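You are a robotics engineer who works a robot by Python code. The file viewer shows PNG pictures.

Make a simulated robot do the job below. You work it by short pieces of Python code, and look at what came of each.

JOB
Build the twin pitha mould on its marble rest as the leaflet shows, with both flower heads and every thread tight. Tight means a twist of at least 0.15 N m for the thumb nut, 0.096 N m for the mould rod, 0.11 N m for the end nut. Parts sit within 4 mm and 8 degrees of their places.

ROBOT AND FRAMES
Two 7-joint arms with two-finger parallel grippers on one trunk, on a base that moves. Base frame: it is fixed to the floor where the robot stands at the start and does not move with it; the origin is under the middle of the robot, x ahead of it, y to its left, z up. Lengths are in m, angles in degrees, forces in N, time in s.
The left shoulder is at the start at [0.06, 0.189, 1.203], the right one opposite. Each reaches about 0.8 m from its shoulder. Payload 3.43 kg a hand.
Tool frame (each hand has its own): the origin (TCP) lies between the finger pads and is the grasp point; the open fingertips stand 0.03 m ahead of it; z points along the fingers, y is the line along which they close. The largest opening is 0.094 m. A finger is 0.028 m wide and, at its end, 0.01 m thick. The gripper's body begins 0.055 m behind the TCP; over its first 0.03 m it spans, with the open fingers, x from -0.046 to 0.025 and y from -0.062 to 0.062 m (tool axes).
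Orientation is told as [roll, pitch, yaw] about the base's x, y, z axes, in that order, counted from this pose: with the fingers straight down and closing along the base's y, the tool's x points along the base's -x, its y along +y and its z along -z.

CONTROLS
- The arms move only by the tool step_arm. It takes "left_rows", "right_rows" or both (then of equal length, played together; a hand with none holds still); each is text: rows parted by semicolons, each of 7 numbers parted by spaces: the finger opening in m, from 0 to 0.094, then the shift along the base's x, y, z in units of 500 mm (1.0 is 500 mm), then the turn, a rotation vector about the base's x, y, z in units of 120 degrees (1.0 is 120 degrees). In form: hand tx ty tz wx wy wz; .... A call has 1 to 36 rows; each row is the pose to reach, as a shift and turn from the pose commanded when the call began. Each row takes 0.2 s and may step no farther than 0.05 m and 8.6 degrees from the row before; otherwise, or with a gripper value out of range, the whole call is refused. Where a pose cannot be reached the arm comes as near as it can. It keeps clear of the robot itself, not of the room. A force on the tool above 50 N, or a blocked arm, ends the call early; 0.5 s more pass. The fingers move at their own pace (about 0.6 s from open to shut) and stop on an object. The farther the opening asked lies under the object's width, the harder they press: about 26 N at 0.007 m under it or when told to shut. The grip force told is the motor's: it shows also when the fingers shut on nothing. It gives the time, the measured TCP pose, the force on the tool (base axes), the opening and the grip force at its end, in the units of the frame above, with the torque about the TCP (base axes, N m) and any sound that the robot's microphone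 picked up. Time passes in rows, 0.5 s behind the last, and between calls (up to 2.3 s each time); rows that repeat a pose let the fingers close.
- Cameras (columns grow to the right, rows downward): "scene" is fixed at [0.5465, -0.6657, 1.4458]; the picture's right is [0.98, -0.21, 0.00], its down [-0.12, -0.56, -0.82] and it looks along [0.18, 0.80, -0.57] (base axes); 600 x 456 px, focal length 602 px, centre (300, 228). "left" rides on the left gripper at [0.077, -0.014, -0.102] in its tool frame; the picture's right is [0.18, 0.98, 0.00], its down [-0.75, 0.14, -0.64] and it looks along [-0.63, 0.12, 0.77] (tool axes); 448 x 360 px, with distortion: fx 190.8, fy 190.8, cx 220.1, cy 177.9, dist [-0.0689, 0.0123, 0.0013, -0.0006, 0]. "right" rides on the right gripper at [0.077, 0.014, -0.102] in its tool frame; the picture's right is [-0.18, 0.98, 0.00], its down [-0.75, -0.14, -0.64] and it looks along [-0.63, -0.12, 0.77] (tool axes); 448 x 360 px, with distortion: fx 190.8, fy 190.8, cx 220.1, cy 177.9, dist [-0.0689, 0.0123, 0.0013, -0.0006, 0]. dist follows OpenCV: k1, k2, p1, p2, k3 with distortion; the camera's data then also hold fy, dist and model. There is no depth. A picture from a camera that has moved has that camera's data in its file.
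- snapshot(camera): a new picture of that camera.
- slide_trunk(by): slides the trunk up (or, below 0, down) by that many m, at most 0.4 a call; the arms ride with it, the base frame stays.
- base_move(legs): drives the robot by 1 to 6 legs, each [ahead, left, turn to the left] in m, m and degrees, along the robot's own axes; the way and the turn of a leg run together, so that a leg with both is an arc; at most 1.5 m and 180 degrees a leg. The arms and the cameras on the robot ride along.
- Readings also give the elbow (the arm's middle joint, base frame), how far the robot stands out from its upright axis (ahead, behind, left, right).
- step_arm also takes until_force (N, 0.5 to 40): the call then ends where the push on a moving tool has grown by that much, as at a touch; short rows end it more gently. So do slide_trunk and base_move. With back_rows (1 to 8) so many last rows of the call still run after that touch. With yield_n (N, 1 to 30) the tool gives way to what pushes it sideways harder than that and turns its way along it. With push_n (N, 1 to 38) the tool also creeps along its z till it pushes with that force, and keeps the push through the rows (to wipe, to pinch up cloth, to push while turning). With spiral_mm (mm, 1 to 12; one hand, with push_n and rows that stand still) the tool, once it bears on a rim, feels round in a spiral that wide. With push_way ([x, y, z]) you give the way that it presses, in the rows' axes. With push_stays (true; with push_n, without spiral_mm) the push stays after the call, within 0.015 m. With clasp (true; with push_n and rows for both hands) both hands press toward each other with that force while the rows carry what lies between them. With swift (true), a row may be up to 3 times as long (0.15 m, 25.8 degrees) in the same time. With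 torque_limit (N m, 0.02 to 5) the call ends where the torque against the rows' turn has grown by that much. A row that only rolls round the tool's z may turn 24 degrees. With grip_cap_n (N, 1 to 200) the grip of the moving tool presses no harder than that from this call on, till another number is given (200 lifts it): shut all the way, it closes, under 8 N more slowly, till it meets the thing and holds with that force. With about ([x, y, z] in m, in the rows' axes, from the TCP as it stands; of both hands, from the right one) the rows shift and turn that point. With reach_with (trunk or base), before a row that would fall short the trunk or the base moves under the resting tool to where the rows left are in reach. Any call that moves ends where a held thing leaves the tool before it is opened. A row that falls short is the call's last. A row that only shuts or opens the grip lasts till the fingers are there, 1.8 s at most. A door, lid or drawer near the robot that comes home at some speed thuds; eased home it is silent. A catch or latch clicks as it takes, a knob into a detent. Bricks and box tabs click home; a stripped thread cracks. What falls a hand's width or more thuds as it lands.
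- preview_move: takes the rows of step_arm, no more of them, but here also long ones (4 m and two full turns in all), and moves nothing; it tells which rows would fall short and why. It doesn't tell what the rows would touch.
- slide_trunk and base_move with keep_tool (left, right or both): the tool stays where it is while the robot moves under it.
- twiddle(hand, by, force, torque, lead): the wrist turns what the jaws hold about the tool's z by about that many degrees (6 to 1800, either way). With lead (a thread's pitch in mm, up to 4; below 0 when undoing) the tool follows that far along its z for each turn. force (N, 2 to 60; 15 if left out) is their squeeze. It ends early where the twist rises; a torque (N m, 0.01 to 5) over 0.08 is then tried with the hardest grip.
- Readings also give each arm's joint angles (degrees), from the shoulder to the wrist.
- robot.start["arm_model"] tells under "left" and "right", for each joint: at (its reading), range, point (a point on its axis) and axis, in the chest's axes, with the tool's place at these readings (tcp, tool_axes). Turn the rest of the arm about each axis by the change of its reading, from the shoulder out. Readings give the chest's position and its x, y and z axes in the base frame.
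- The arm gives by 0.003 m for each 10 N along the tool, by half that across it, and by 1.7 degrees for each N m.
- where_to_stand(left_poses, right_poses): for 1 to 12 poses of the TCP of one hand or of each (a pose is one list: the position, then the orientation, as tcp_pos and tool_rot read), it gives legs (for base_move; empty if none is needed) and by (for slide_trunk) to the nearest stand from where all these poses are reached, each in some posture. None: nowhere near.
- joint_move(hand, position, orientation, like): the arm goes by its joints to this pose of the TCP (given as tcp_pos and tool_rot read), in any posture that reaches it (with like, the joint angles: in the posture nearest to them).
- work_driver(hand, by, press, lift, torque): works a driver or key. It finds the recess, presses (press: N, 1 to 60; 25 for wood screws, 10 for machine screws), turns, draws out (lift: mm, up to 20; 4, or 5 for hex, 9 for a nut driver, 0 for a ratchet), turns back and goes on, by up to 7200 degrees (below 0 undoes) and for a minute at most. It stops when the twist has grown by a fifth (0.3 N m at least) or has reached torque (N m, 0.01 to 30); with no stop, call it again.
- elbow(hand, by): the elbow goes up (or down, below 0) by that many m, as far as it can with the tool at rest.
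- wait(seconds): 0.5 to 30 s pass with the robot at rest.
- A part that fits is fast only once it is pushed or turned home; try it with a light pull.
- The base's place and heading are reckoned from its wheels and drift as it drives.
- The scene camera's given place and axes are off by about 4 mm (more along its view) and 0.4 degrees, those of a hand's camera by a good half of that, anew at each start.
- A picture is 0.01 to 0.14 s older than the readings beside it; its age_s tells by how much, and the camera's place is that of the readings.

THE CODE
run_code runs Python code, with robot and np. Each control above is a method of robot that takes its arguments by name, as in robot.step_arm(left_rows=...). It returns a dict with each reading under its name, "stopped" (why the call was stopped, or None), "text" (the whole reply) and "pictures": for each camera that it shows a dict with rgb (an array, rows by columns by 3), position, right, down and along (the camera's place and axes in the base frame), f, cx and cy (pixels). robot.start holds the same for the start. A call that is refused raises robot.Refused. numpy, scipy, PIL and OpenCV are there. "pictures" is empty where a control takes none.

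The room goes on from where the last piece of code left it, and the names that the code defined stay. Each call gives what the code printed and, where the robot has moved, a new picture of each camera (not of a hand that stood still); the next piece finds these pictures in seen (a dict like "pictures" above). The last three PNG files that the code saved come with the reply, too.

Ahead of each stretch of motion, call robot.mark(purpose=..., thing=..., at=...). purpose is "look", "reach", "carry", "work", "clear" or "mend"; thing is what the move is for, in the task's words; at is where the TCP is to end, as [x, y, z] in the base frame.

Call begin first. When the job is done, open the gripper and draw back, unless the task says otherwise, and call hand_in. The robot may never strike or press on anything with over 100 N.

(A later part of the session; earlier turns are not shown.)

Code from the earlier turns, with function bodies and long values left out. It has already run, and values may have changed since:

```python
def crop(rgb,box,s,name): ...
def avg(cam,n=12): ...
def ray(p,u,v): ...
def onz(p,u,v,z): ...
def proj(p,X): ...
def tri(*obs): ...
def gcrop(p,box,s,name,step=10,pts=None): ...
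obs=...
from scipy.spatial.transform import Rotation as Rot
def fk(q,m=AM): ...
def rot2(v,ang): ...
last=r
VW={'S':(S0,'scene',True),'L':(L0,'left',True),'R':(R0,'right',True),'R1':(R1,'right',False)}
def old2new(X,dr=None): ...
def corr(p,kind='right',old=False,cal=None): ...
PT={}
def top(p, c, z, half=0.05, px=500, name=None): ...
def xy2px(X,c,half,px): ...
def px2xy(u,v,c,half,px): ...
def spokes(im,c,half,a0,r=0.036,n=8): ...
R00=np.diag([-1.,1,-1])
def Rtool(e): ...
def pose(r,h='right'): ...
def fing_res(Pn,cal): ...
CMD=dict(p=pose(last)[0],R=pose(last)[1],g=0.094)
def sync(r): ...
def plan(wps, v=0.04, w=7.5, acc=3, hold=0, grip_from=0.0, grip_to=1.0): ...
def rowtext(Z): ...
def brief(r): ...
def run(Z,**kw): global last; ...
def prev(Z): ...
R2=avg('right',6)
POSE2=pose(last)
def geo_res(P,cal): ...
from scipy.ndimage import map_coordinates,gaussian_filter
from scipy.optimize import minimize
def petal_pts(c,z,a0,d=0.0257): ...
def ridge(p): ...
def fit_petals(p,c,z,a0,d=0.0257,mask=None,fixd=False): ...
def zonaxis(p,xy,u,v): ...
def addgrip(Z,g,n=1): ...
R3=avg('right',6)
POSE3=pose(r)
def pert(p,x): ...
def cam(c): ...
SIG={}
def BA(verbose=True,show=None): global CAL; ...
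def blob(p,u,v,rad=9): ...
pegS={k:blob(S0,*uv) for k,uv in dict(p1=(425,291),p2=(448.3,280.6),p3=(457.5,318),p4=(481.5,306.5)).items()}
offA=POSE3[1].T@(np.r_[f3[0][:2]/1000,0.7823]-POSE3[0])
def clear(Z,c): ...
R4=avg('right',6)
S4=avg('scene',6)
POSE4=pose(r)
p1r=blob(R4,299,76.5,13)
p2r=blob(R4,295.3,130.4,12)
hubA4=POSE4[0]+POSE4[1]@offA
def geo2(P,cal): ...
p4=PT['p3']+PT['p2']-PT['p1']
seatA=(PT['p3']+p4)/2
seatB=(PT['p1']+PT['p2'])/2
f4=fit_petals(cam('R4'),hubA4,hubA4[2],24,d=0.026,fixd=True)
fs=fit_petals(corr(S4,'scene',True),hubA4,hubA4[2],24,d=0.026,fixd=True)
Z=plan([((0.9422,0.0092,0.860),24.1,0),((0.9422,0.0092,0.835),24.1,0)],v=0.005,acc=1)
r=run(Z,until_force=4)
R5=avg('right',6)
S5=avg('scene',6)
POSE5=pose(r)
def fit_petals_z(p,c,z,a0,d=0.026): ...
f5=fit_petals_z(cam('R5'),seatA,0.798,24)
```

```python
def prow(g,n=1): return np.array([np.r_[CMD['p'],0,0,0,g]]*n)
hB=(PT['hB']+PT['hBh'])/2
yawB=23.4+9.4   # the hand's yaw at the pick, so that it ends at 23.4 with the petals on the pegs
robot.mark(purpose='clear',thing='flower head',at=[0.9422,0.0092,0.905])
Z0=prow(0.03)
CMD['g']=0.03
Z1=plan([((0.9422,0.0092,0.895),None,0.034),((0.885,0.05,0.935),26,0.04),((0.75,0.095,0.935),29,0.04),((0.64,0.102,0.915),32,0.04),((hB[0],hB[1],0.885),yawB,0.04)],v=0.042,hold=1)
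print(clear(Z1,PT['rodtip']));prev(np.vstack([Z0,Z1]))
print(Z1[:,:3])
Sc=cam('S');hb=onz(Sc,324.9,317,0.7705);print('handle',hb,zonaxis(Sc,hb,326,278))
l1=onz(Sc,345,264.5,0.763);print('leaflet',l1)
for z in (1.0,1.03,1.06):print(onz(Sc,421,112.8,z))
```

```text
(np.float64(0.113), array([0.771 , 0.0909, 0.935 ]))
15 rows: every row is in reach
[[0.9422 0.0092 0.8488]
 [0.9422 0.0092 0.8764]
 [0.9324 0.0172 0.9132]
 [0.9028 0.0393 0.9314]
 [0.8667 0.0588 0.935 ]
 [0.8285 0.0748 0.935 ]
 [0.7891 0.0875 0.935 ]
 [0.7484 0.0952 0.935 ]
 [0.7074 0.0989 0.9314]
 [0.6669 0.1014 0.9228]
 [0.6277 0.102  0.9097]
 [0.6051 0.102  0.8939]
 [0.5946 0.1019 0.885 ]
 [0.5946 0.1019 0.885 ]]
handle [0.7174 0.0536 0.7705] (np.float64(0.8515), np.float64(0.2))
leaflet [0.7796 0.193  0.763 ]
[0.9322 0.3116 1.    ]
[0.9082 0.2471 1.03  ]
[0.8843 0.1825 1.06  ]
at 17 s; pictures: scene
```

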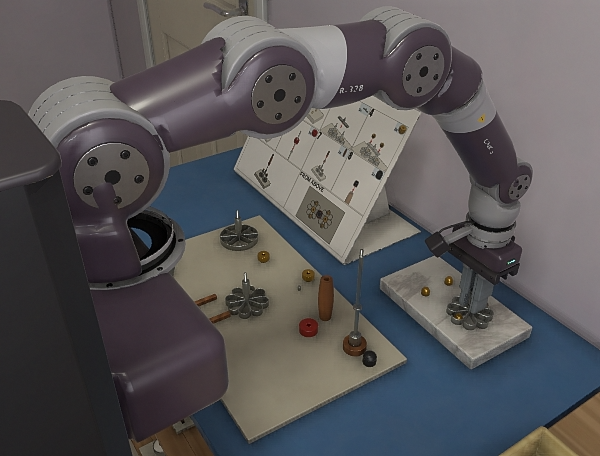

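```python
robot.mark(purpose='clear',thing='flower head',at=[0.9422,0.0092,0.897])
Z=np.vstack([prow(0.032),plan([((0.9422,0.0092,0.897),None,0.036)],v=0.035,acc=2)]);Z[1:,6]=0.034
r=run(Z)
R6=avg('right',6);S6=avg('scene',6);POSE6=pose(r)
gB=np.array([0.5944,0.1022,0.826])
robot.mark(purpose='reach',thing='flower head',at=gB.tolist())
Z=plan([((0.885,0.05,0.935),26,0.036),((0.75,0.095,0.935),29,0.036),((0.635,0.102,0.915),32,0.036),((gB[0],gB[1],0.875),yawB,0.034),(gB,yawB,0.03)],v=0.04,hold=1)
Z=addgrip(Z,0);print(Z[:,:3])
r=run(Z)
R7=avg('right',6);POSE7=pose(r)
gcrop(R6,(130,40,350,200),6,'a.png')
f7=fit_petals_z(corr(R7),hB,0.7815,32.8);print(f7)
gcrop(R7,(140,70,310,220),7,'b.png',pts=proj(corr(R7),petal_pts(f7[0][:2]/1000,f7[0][3]/1000,f7[0][2],0.026))-.5)
gcrop(S6,(410,260,520,345),10,'c.png')
```

```text
t 18.3 stopped None pos [0.9421, 0.0097, 0.8971] rot [-0.1, 0.1, 24.3] F [0.6, -0.4, 1.2] T [0.0, -0.02, -0.01] w 0.0365 gf 0.1 q [97.4, 66.1, 4.9, 68.4, -0.1, 40.5, -4.3] chest z 1.2027
    {"right joints allow a turn about the tool's z of": [170.0, -160.0]}
[[0.9348 0.0158 0.9046]
 [0.9191 0.0286 0.9194]
 [0.8906 0.0471 0.9345]
 [0.8568 0.0632 0.935 ]
 [0.822  0.0773 0.935 ]
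 [0.7861 0.0884 0.935 ]
 [0.7492 0.0951 0.935 ]
 [0.712  0.0984 0.9326]
 [0.675  0.1007 0.9263]
 [0.6389 0.102  0.9164]
 [0.607  0.1022 0.8971]
 [0.5944 0.1022 0.8635]
 [0.5944 0.1022 0.8385]
 [0.5944 0.1022 0.826 ]
 [0.5944 0.1022 0.826 ]
 [0.5944 0.1022 0.826 ]]
t 22.1 stopped None pos [0.5942, 0.1026, 0.8267] rot [-0.1, 0.4, 33.0] F [-0.9, 0.2, 0.6] T [0.04, 0.02, 0.01] w 0.0111 gf 25.5 q [53.8, 48.3, 30.9, 104.9, -0.9, -3.9, 31.3] chest z 1.2019
    {'right_mean force': [-0.3, 0.17, 0.3], "right joints allow a turn about the tool's z of": [300.0, -360.0]}
(array([595.8706, 101.7065,  32.7158, 780.6567]), np.float64(-4.611756271400358))
at 22 s; pictures: scene, right, a.png, b.png, c.png
```

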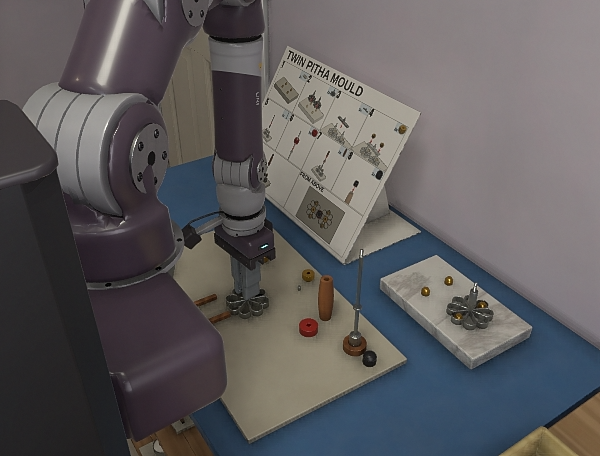

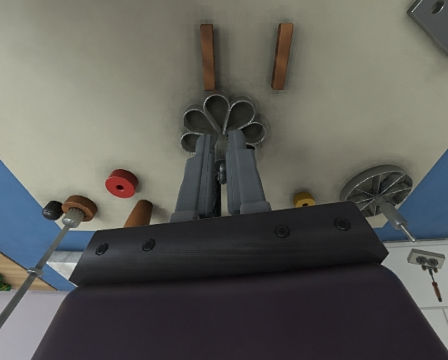

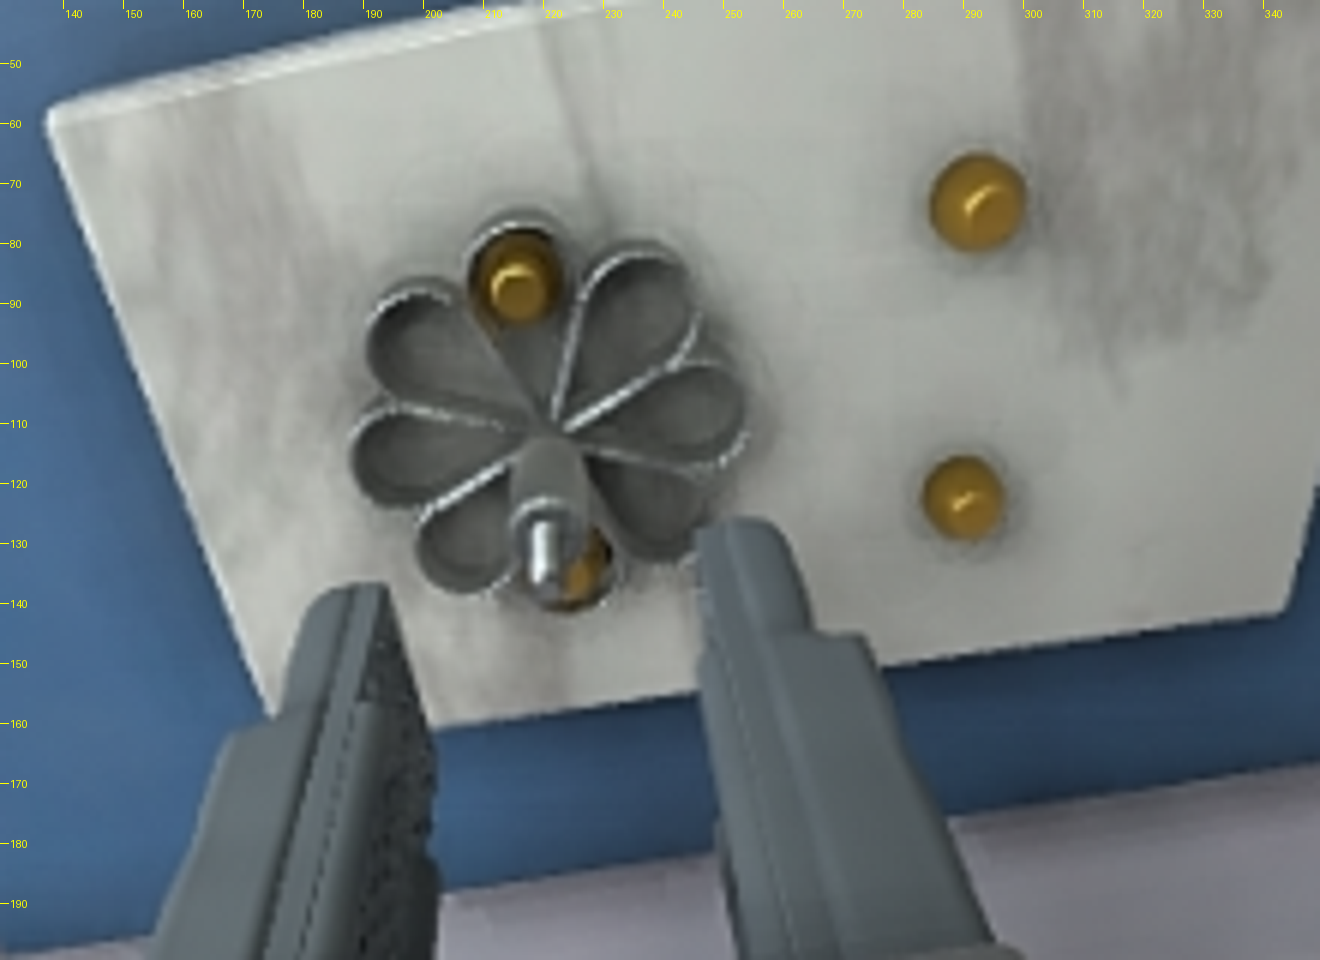

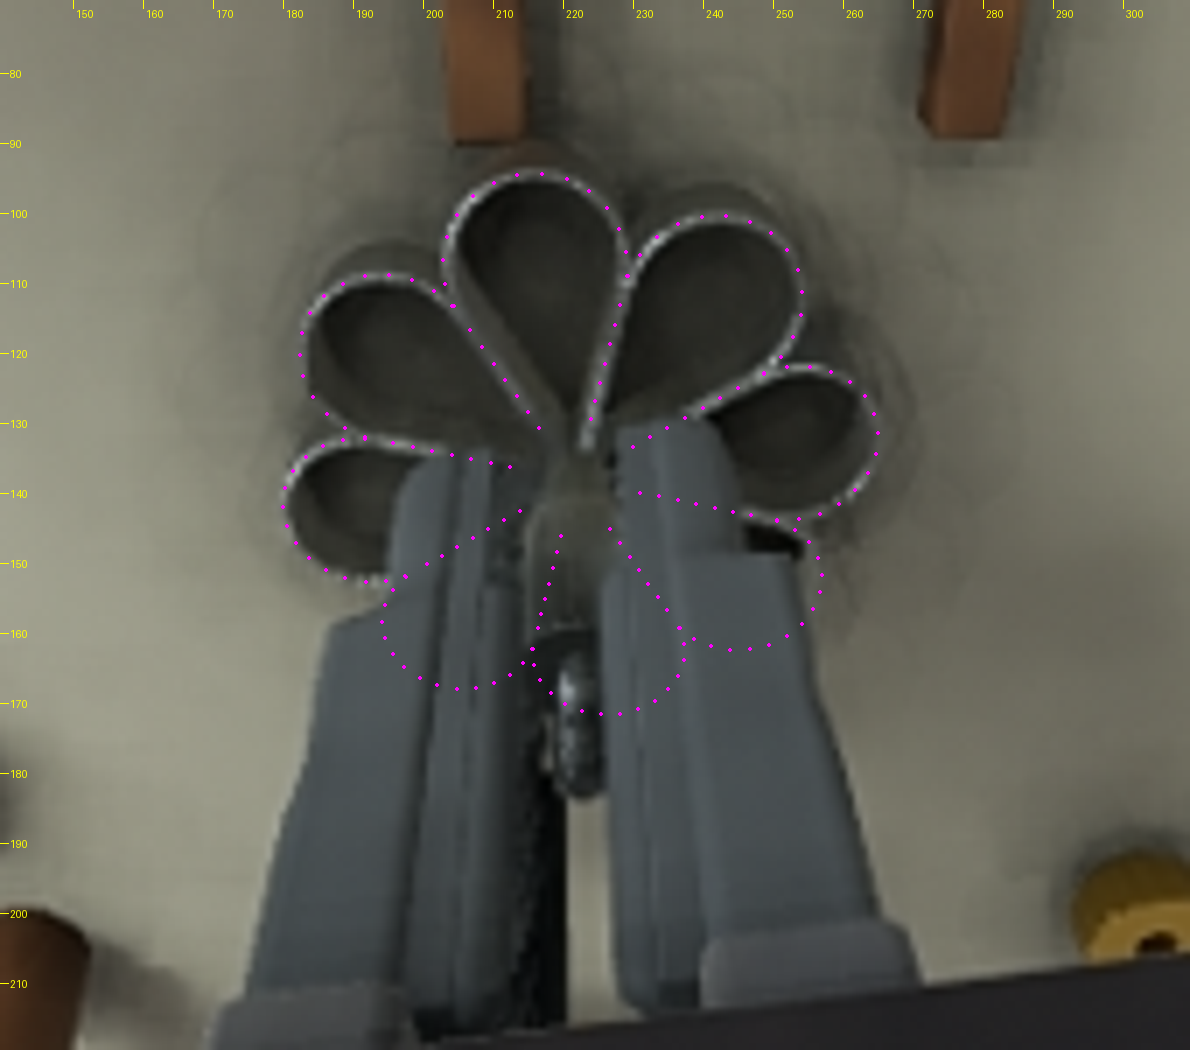

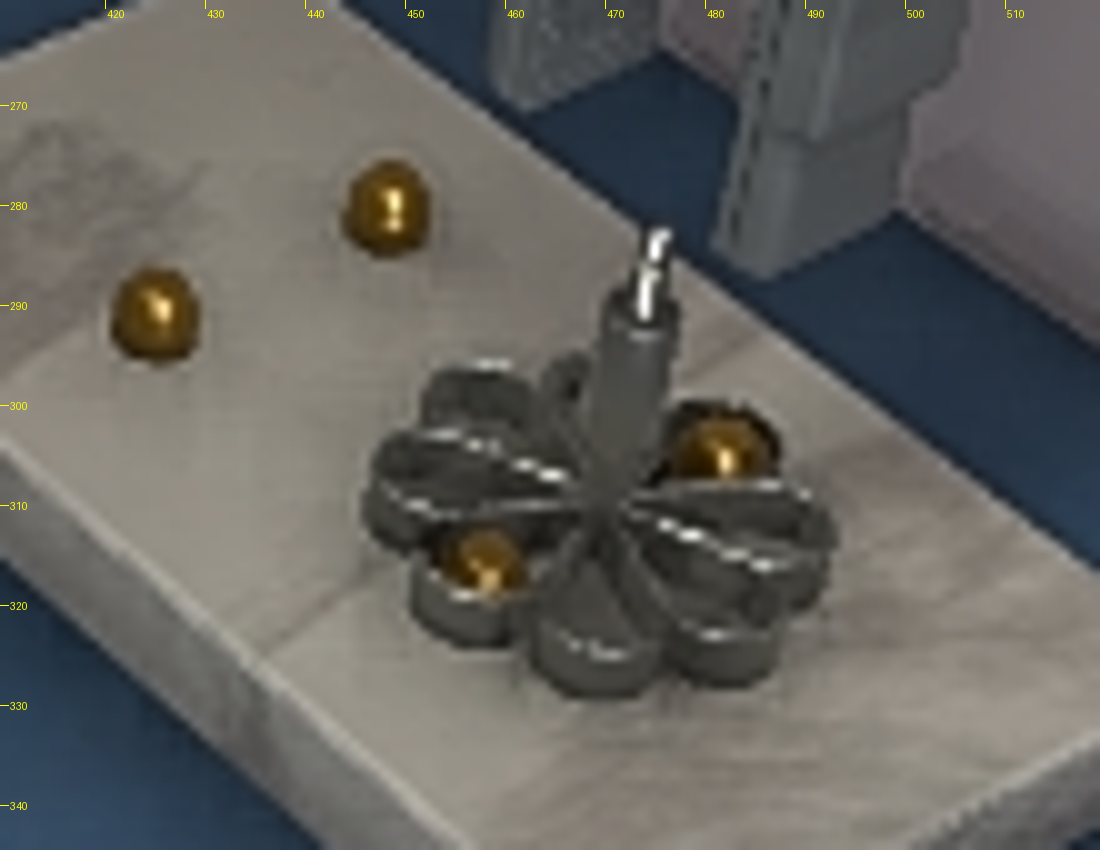

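```python
f7=fit_petals(corr(R7),hB,0.7815,32.8,d=0.026,fixd=True)
offB=POSE7[1].T@(np.r_[f7[0][:2]/1000,0.7815]-POSE7[0]);print(offB,f7)
seatB=(PT['p1']+PT['p2'])/2;print(seatB)
Rt=Rtool([0,0,23.6]);tB=seatB-Rt@np.array([offB[0],offB[1],0]);print(tB)
robot.mark(purpose='carry',thing='flower head',at=[float(tB[0]),float(tB[1]),0.841])
Z=plan([((gB[0],gB[1],0.86),None,0),((0.645,0.104,0.93),31,0),((0.76,0.10,0.94),28,0),((0.875,0.085,0.915),24.5,0),((tB[0],tB[1],0.868),23.6,0)],v=0.04,hold=1)
r=run(Z)
R8=avg('right',6);POSE8=pose(r)
hub8=POSE8[0]+POSE8[1]@offB
f8=fit_petals(corr(R8),hub8,hub8[2],23.4,d=0.026,fixd=True);print(hub8,f8)
gcrop(R8,(70,50,300,210),6,'a.png',pts=proj(corr(R8),np.array([PT['p1'],PT['p2'],PT['p3']]))-.5)
```

```text
[-0.0009 -0.0015  0.0452] (array([595.5907, 101.5629,  32.6993,  25.8121]), np.float64(-4.550104784851741))
[0.9122 0.0778 0.7919]
[0.9108 0.0789 0.7919]
t 25.1 stopped None pos [0.9098, 0.0778, 0.8665] rot [-0.1, 0.0, 23.6] F [-0.7, 0.3, -1.2] T [0.01, -0.02, -0.01] w 0.0111 gf 26.0 q [88.8, 68.9, 8.1, 63.9, 0.0, 39.0, 4.8] chest z 1.2025
    {"right joints allow a turn about the tool's z of": [160.0, -170.0]}
[0.9113 0.0767 0.8213] (array([912.058 ,  77.4973,  23.8471,  24.0222]), np.float64(-1.6269770251651214))
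at 25 s; pictures: scene, right, a.png
```

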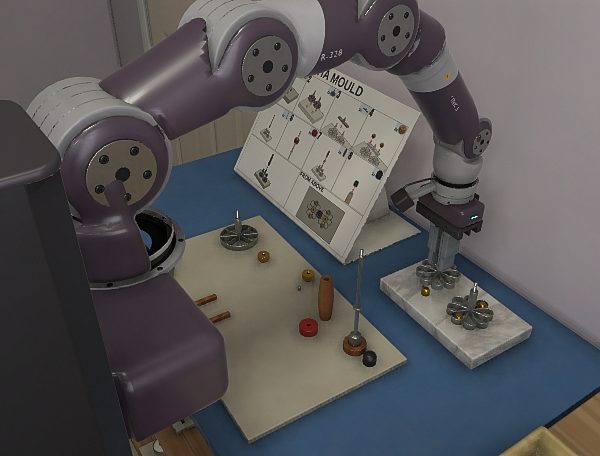

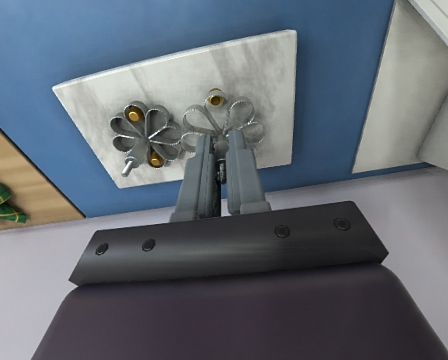

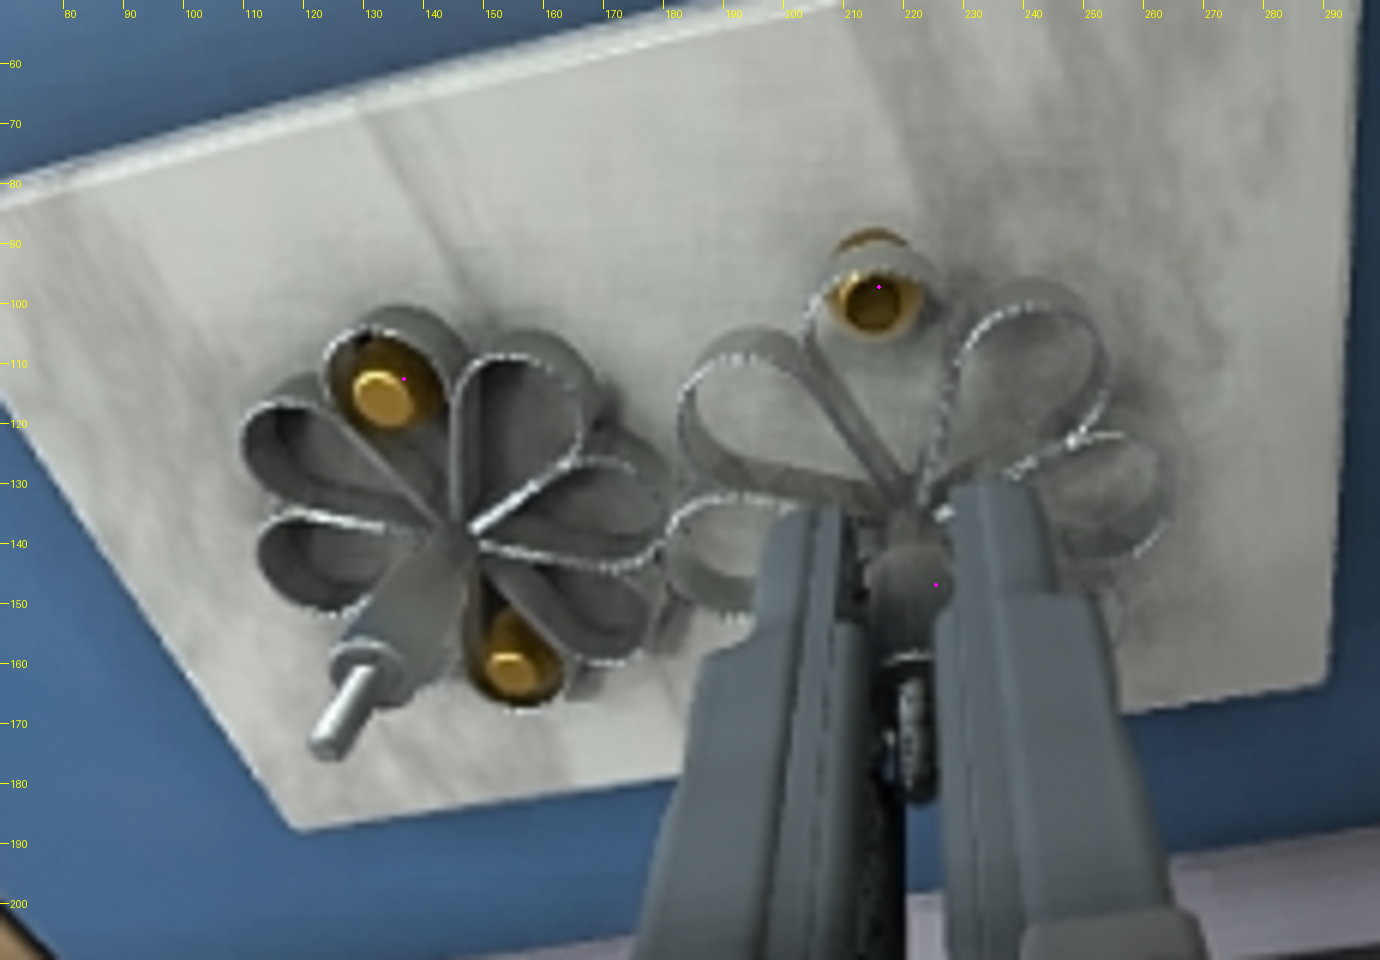

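```python
Z=plan([((tB[0]+0.0002,tB[1]-0.0002,0.8422),23.5,0)],v=0.005,acc=2,hold=1)
r=run(Z,until_force=4)
R9=avg('right',6);S9=avg('scene',6);POSE9=pose(r)
f9=fit_petals_z(corr(R9),seatB,0.797,23.4);print(f9)
print('A',fit_petals_z(corr(R9),seatA,0.797,23.4),fit_petals_z(corr(R8),seatA,0.797,23.4),fit_petals_z(corr(R6),seatA,0.797,23.4))
gcrop(R9,(70,70,300,210),6,'a.png')
gcrop(S9,(400,250,510,345),10,'b.png')
```

```text
t 26.9 stopped None pos [0.9107, 0.0789, 0.842] rot [-0.1, 0.0, 23.6] F [-0.2, -2.3, 2.7] T [-0.01, 0.08, 0.09] w 0.0111 gf 26.4 q [88.9, 73.2, 7.9, 60.5, -0.1, 38.4, 4.7] chest z 1.2025
    {"right joints allow a turn about the tool's z of": [160.0, -170.0]}
(array([913.2775,  79.3035,  23.3445, 795.9446]), np.float64(-4.149255188716649))
A (array([943.2589,   9.4608,  23.1169, 797.3959]), np.float64(-6.70767094329841)) (array([942.1891,   7.9501,  23.3213, 798.2079]), np.float64(-6.524930875377563)) (array([941.1877,   8.7238,  23.1652, 798.5031]), np.float64(-5.924185884780528))
at 27 s; pictures: scene, right, a.png, b.png
```

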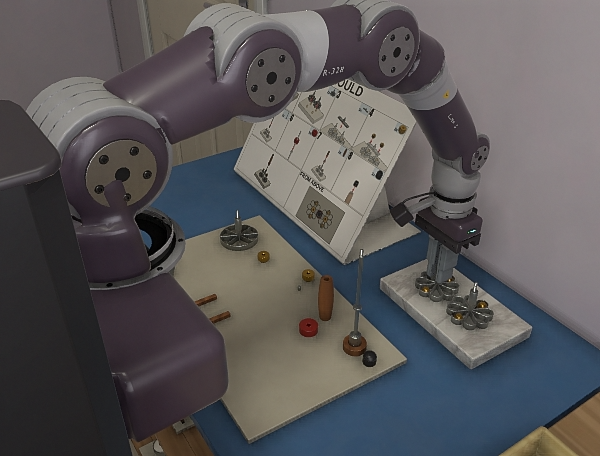

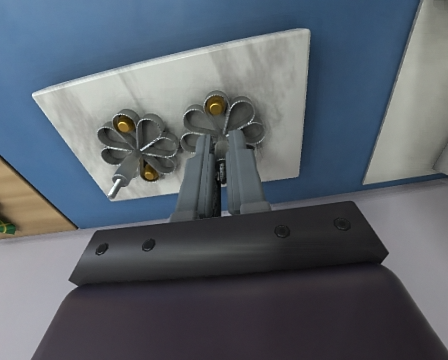

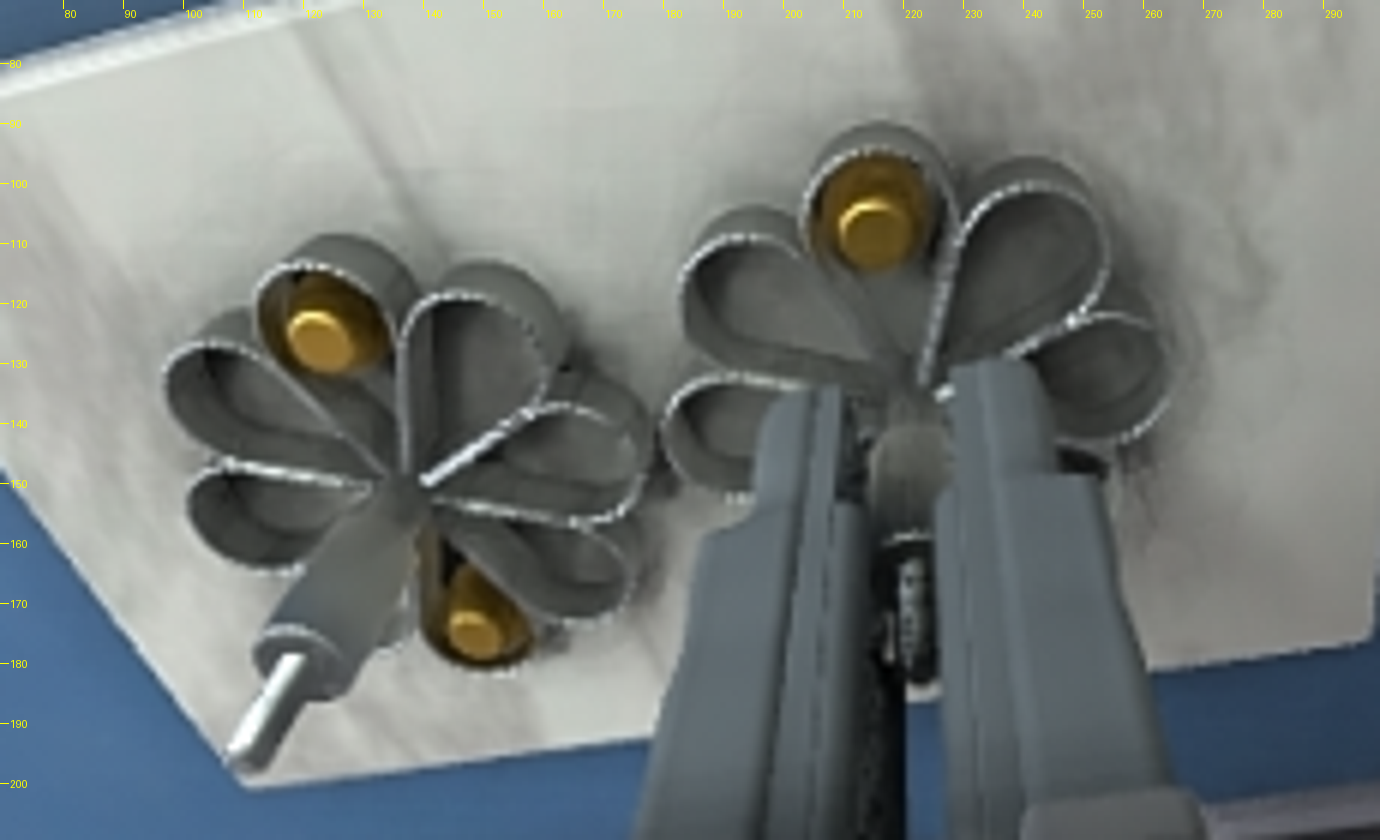

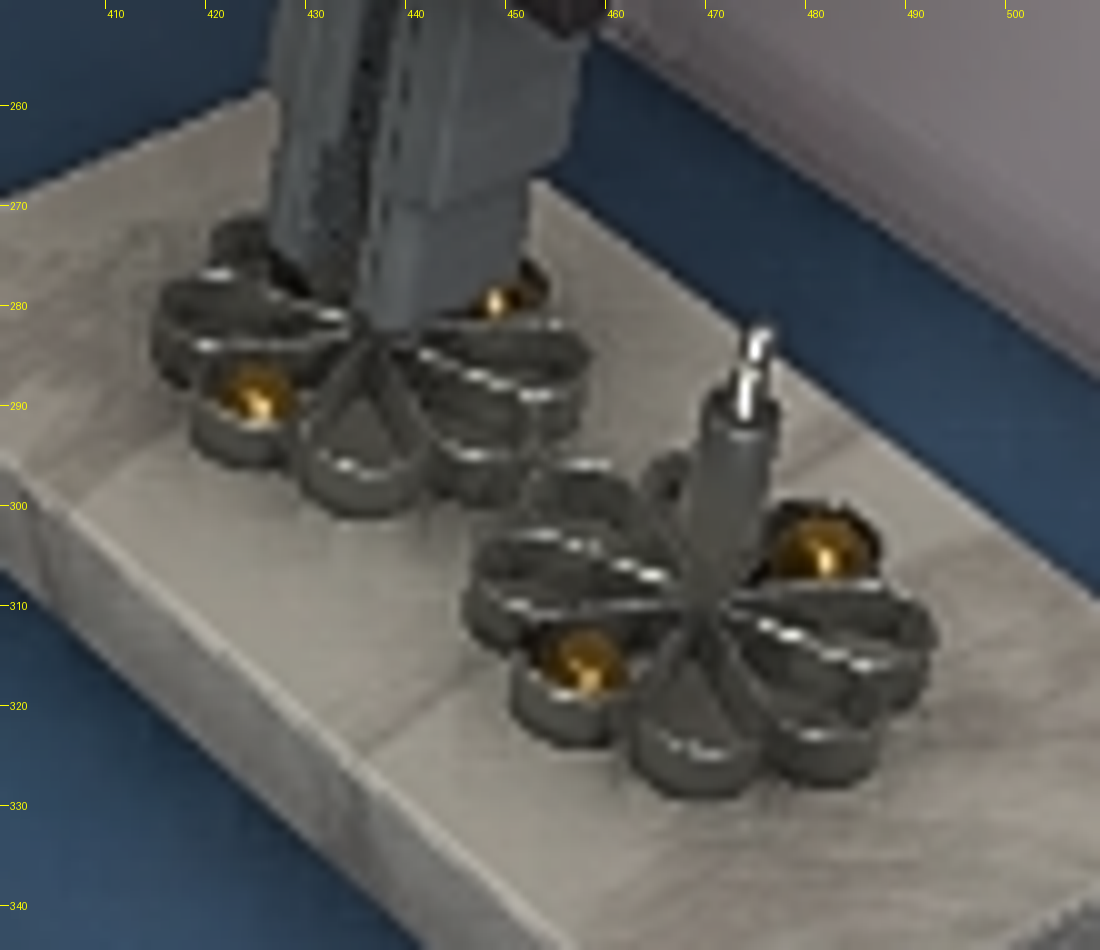

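```python
# hand camera in the tool frame (as given), so that views can be posed by the commanded pose, which is less noisy than one reading
def handeye(p,ps):
    A=np.stack([p['right'],p['down'],p['along']],1); return ps[1].T@(p['position']-ps[0]),ps[1].T@A
for p,ps in ((R2,POSE2),(R4,POSE4),(R8,POSE8),(R9,POSE9)): print(handeye(p,ps)[0],handeye(p,ps)[1][:,2])
HE=[np.mean([handeye(p,ps)[i] for p,ps in ((R2,POSE2),(R3,POSE3),(R4,POSE4),(R5,POSE5),(R8,POSE8),(R9,POSE9))],0) for i in(0,1)]
def look(n=6):
    p=avg('right',n);p['cmd']=(CMD['p'].copy(),CMD['R'].copy());p['read']=pose(last);return p
robot.mark(purpose='clear',thing='flower head',at=[0.911,0.0787,0.90])
c=CMD['p'].copy()
Z=np.vstack([prow(0.032),plan([((c[0],c[1],0.90),None,0.036)],v=0.035,acc=2)]);Z[1:,6]=0.034
r=run(Z)
R10=look();S10=avg('scene',6)
yk=(PT['yh1']+PT['yh2'])/2; yawY=np.degrees(np.arctan2(*(PT['yh2']-PT['yh1'])[1::-1]))-90;print(yk,yawY)
robot.mark(purpose='reach',thing='yoke bar',at=[float(yk[0]),float(yk[1]),0.809])
Z=plan([((0.86,0.088,0.93),22,0.036),((0.75,0.11,0.94),16,0.036),((0.55,0.19,0.905),2,0.036),((yk[0],yk[1],0.848),yawY,0.036)],v=0.042,hold=1)
prev(Z)
r=run(Z)
R11=look()
gcrop(R10,(100,50,300,190),7,'a.png')
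gcrop(R11,(140,70,310,180),8,'b.png',pts=proj(corr(R11),np.array([PT['yh1'],PT['yh2'],PT['ytip']]))-.5)
gcrop(S10,(410,245,510,335),11,'c.png')
```

```text
[ 0.076   0.0137 -0.1017] [-0.6319 -0.1172  0.7661]
[ 0.0758  0.0143 -0.1026] [-0.6307 -0.1201  0.7667]
[ 0.0764  0.0136 -0.1019] [-0.6303 -0.1186  0.7672]
[ 0.0753  0.0132 -0.1016] [-0.6302 -0.1174  0.7675]
t 28.5 stopped None pos [0.9122, 0.0779, 0.8991] rot [-0.2, -0.2, 23.5] F [-0.4, 0.8, 0.3] T [-0.01, 0.0, 0.03] w 0.0344 gf 0.1 q [88.9, 64.2, 8.2, 66.4, -0.2, 41.0, 4.9] chest z 1.2025
    {"right joints allow a turn about the tool's z of": [160.0, -170.0]}
[0.4639 0.2257 0.7762] -3.540665530017037
15 rows: every row is in reach
t 31.7 stopped None pos [0.4629, 0.2243, 0.8467] rot [-0.5, -0.1, -3.5] F [-0.7, -0.3, -0.1] T [0.01, -0.03, 0.01] w 0.0356 gf 0.1 q [27.4, 53.7, 20.1, 92.6, -0.1, 13.9, 93.4] chest z 1.202
    {"right joints allow a turn about the tool's z of": [80.0, -260.0]}
at 32 s; pictures: scene, right, a.png, b.png, c.png
```

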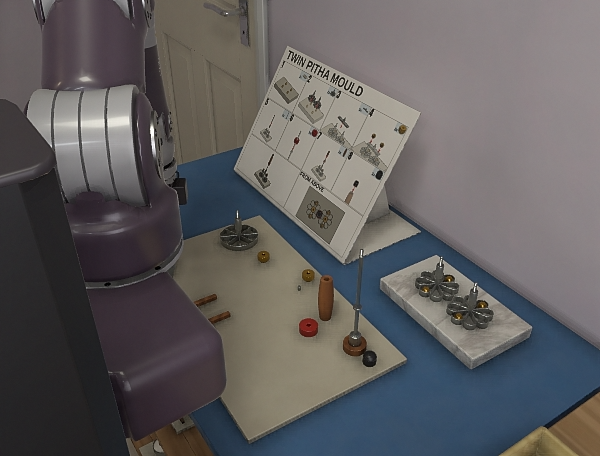

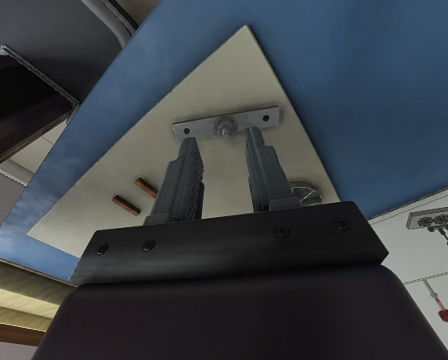

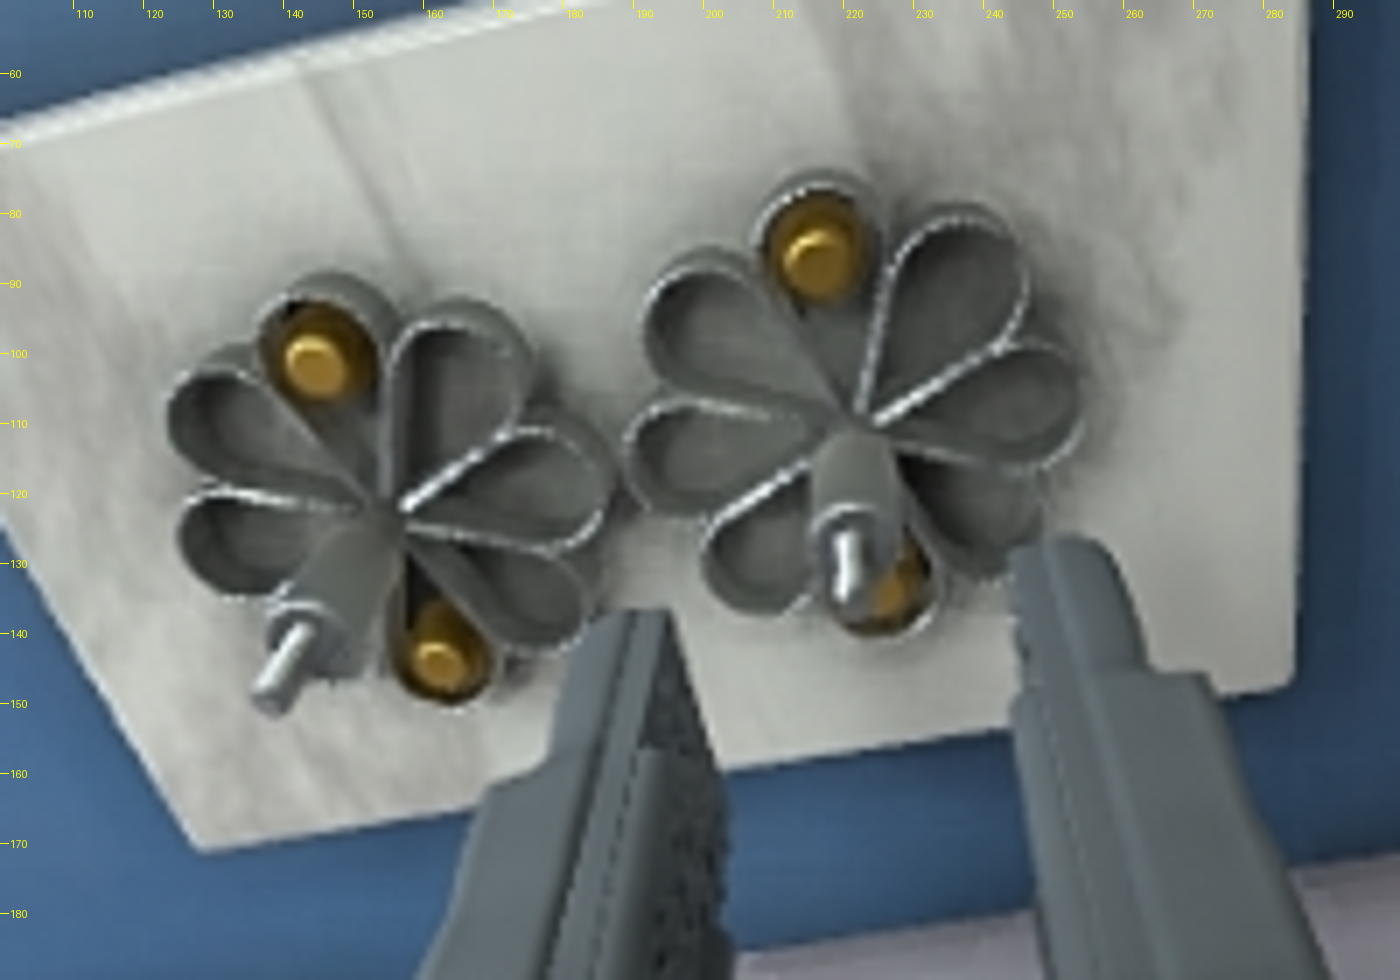

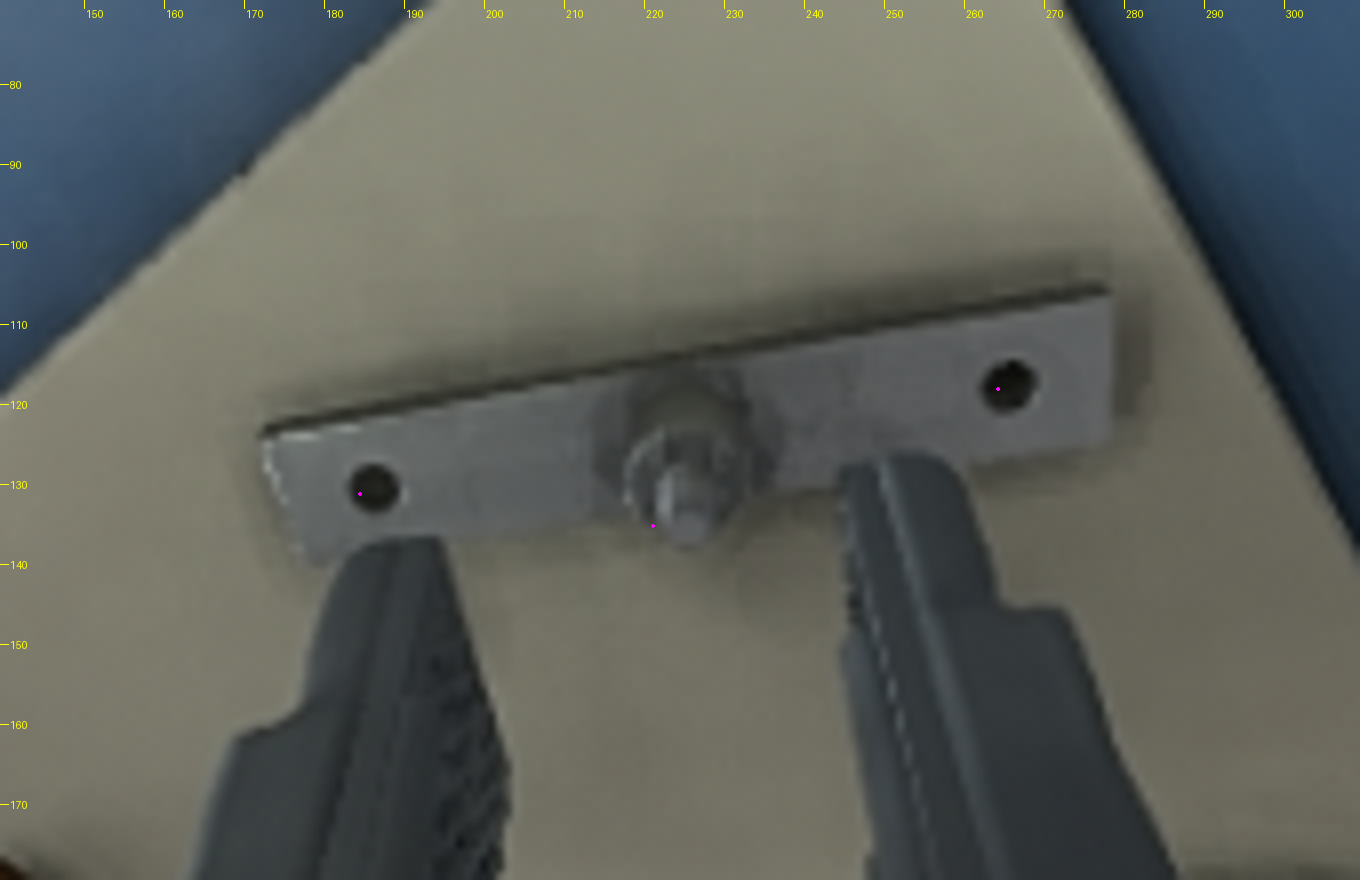

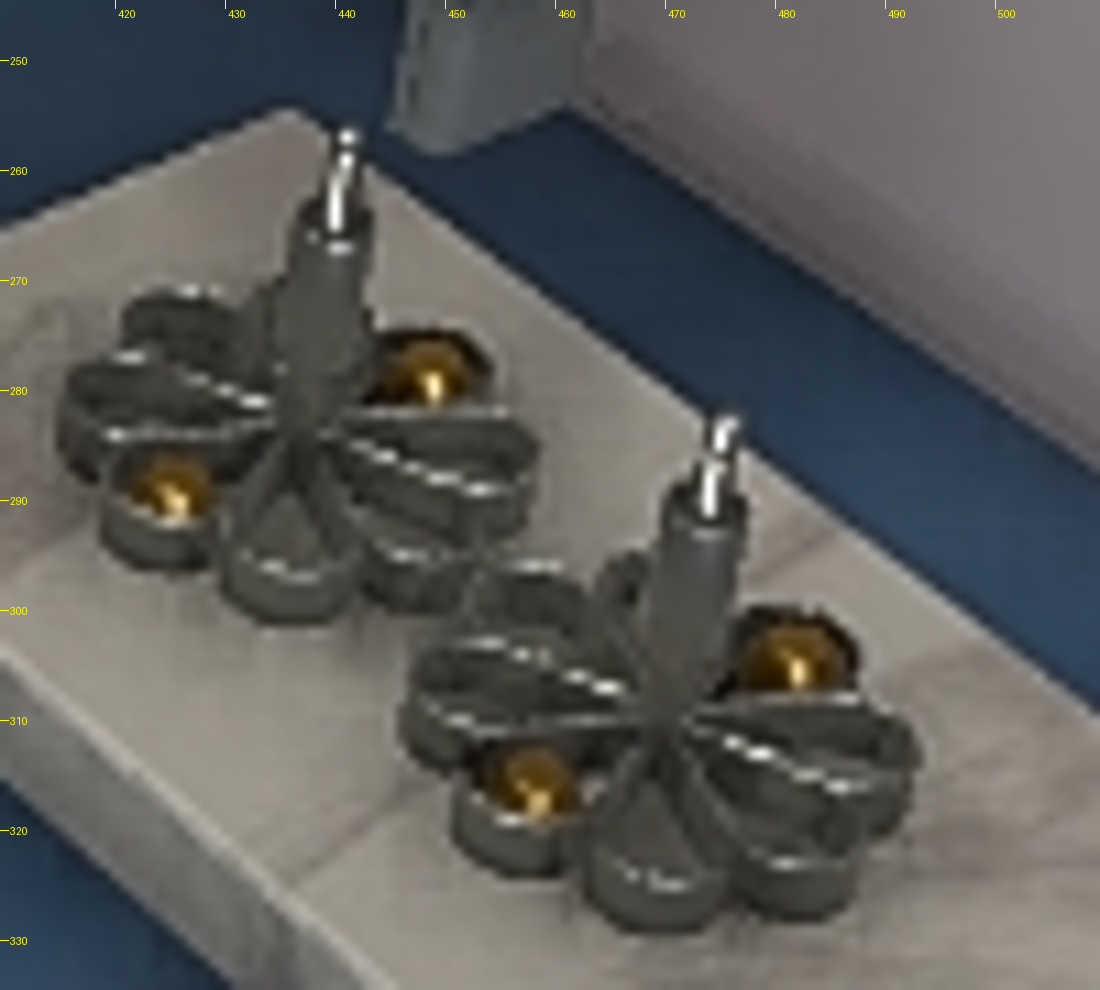

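```python
for i in range(3):
    s=robot.snapshot(camera='right');print(s['t'] if 't' in s else None,s.get('right_tcp_pos'),s.get('right_tool_rot'),s['pictures']['right']['position'],s['pictures']['right']['along'])
print(s.keys())
def tcp_of(p):
    A=np.stack([p['right'],p['down'],p['along']],1)
    Rn=np.array([[-0.18,0.98,0],[-0.75,-0.14,-0.64],[-0.63,-0.12,0.77]]).T
    Rt=A@np.linalg.inv(HE[1]); return p['position']-Rt@HE[0],Rot.from_matrix(Rt@R00).as_euler('xyz',degrees=True)
print(HE)
for nm,p,ps in (('R2',R2,POSE2),('R3',R3,POSE3),('R4',R4,POSE4),('R5',R5,POSE5),('R6',R6,POSE6),('R7',R7,POSE7),('R8',R8,POSE8),('R9',R9,POSE9),('R10',R10,R10['read']),('R11',R11,R11['read'])): print(nm,tcp_of(p),ps[0],Rot.from_matrix(ps[1]@R00).as_euler('xyz',degrees=True))
print(R10['cmd'][0],R11['cmd'][0])
```

```text
None None None [0.3874 0.2436 0.9473] [ 0.6227 -0.1624 -0.7654]
None None None [0.3874 0.2436 0.9473] [ 0.6227 -0.1624 -0.7654]
None None None [0.3874 0.2436 0.9473] [ 0.6227 -0.1624 -0.7654]
dict_keys(['stopped', 'text', 'taken', 'pictures'])
[array([ 0.0761,  0.0136, -0.1022]), array([[-0.1844, -0.7534, -0.6312],
       [ 0.9828, -0.1413, -0.1185],
       [ 0.0001, -0.6422,  0.7665]])]
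R2 (array([ 0.6089, -0.016 ,  0.8945]), array([-0.245 ,  0.0717,  4.5719])) [ 0.6088 -0.0162  0.8949] [-0.2  0.1  4.4]
R3 (array([ 0.6137, -0.017 ,  0.8246]), array([-0.1679,  0.1982,  3.1214])) [ 0.6141 -0.0169  0.8238] [-0.3  0.3  3.2]
R4 (array([0.9436, 0.0123, 0.8708]), array([-0.049 ,  0.0242, 24.2155])) [0.9436 0.0118 0.8704] [ 0.   0.  24.3]
R5 (array([0.9422, 0.0094, 0.8341]), array([-0.0614,  0.0584, 24.2362])) [0.9422 0.0096 0.8339] [-0.   0.1 24.3]
R6 (array([0.9406, 0.0095, 0.896 ]), array([-0.0307,  0.0951, 24.1512])) [0.9421 0.0097 0.8971] [-0.1  0.1 24.3]
R7 (array([0.5944, 0.1011, 0.8253]), array([-0.0871,  0.3892, 32.9539])) [0.5942 0.1026 0.8267] [-0.1  0.4 33. ]
R8 (array([0.9094, 0.0775, 0.8662]), array([-0.1017,  0.0636, 23.5881])) [0.9098 0.0778 0.8665] [-0.1  0.  23.6]
R9 (array([0.9114, 0.0789, 0.8413]), array([-0.0751,  0.0842, 23.6673])) [0.9107 0.0789 0.842 ] [-0.1  0.  23.6]
R10 (array([0.9113, 0.0784, 0.8985]), array([-0.2706, -0.0426, 23.6376])) [0.9122 0.0779 0.8991] [-0.2 -0.2 23.5]
R11 (array([0.4625, 0.2246, 0.8453]), array([-0.4189, -0.0217, -3.5027])) [0.4629 0.2243 0.8467] [-0.5 -0.1 -3.5]
[0.911  0.0787 0.9   ] [0.4639 0.2257 0.848 ]
at 32 s; pictures: none, as the robot has not moved
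```

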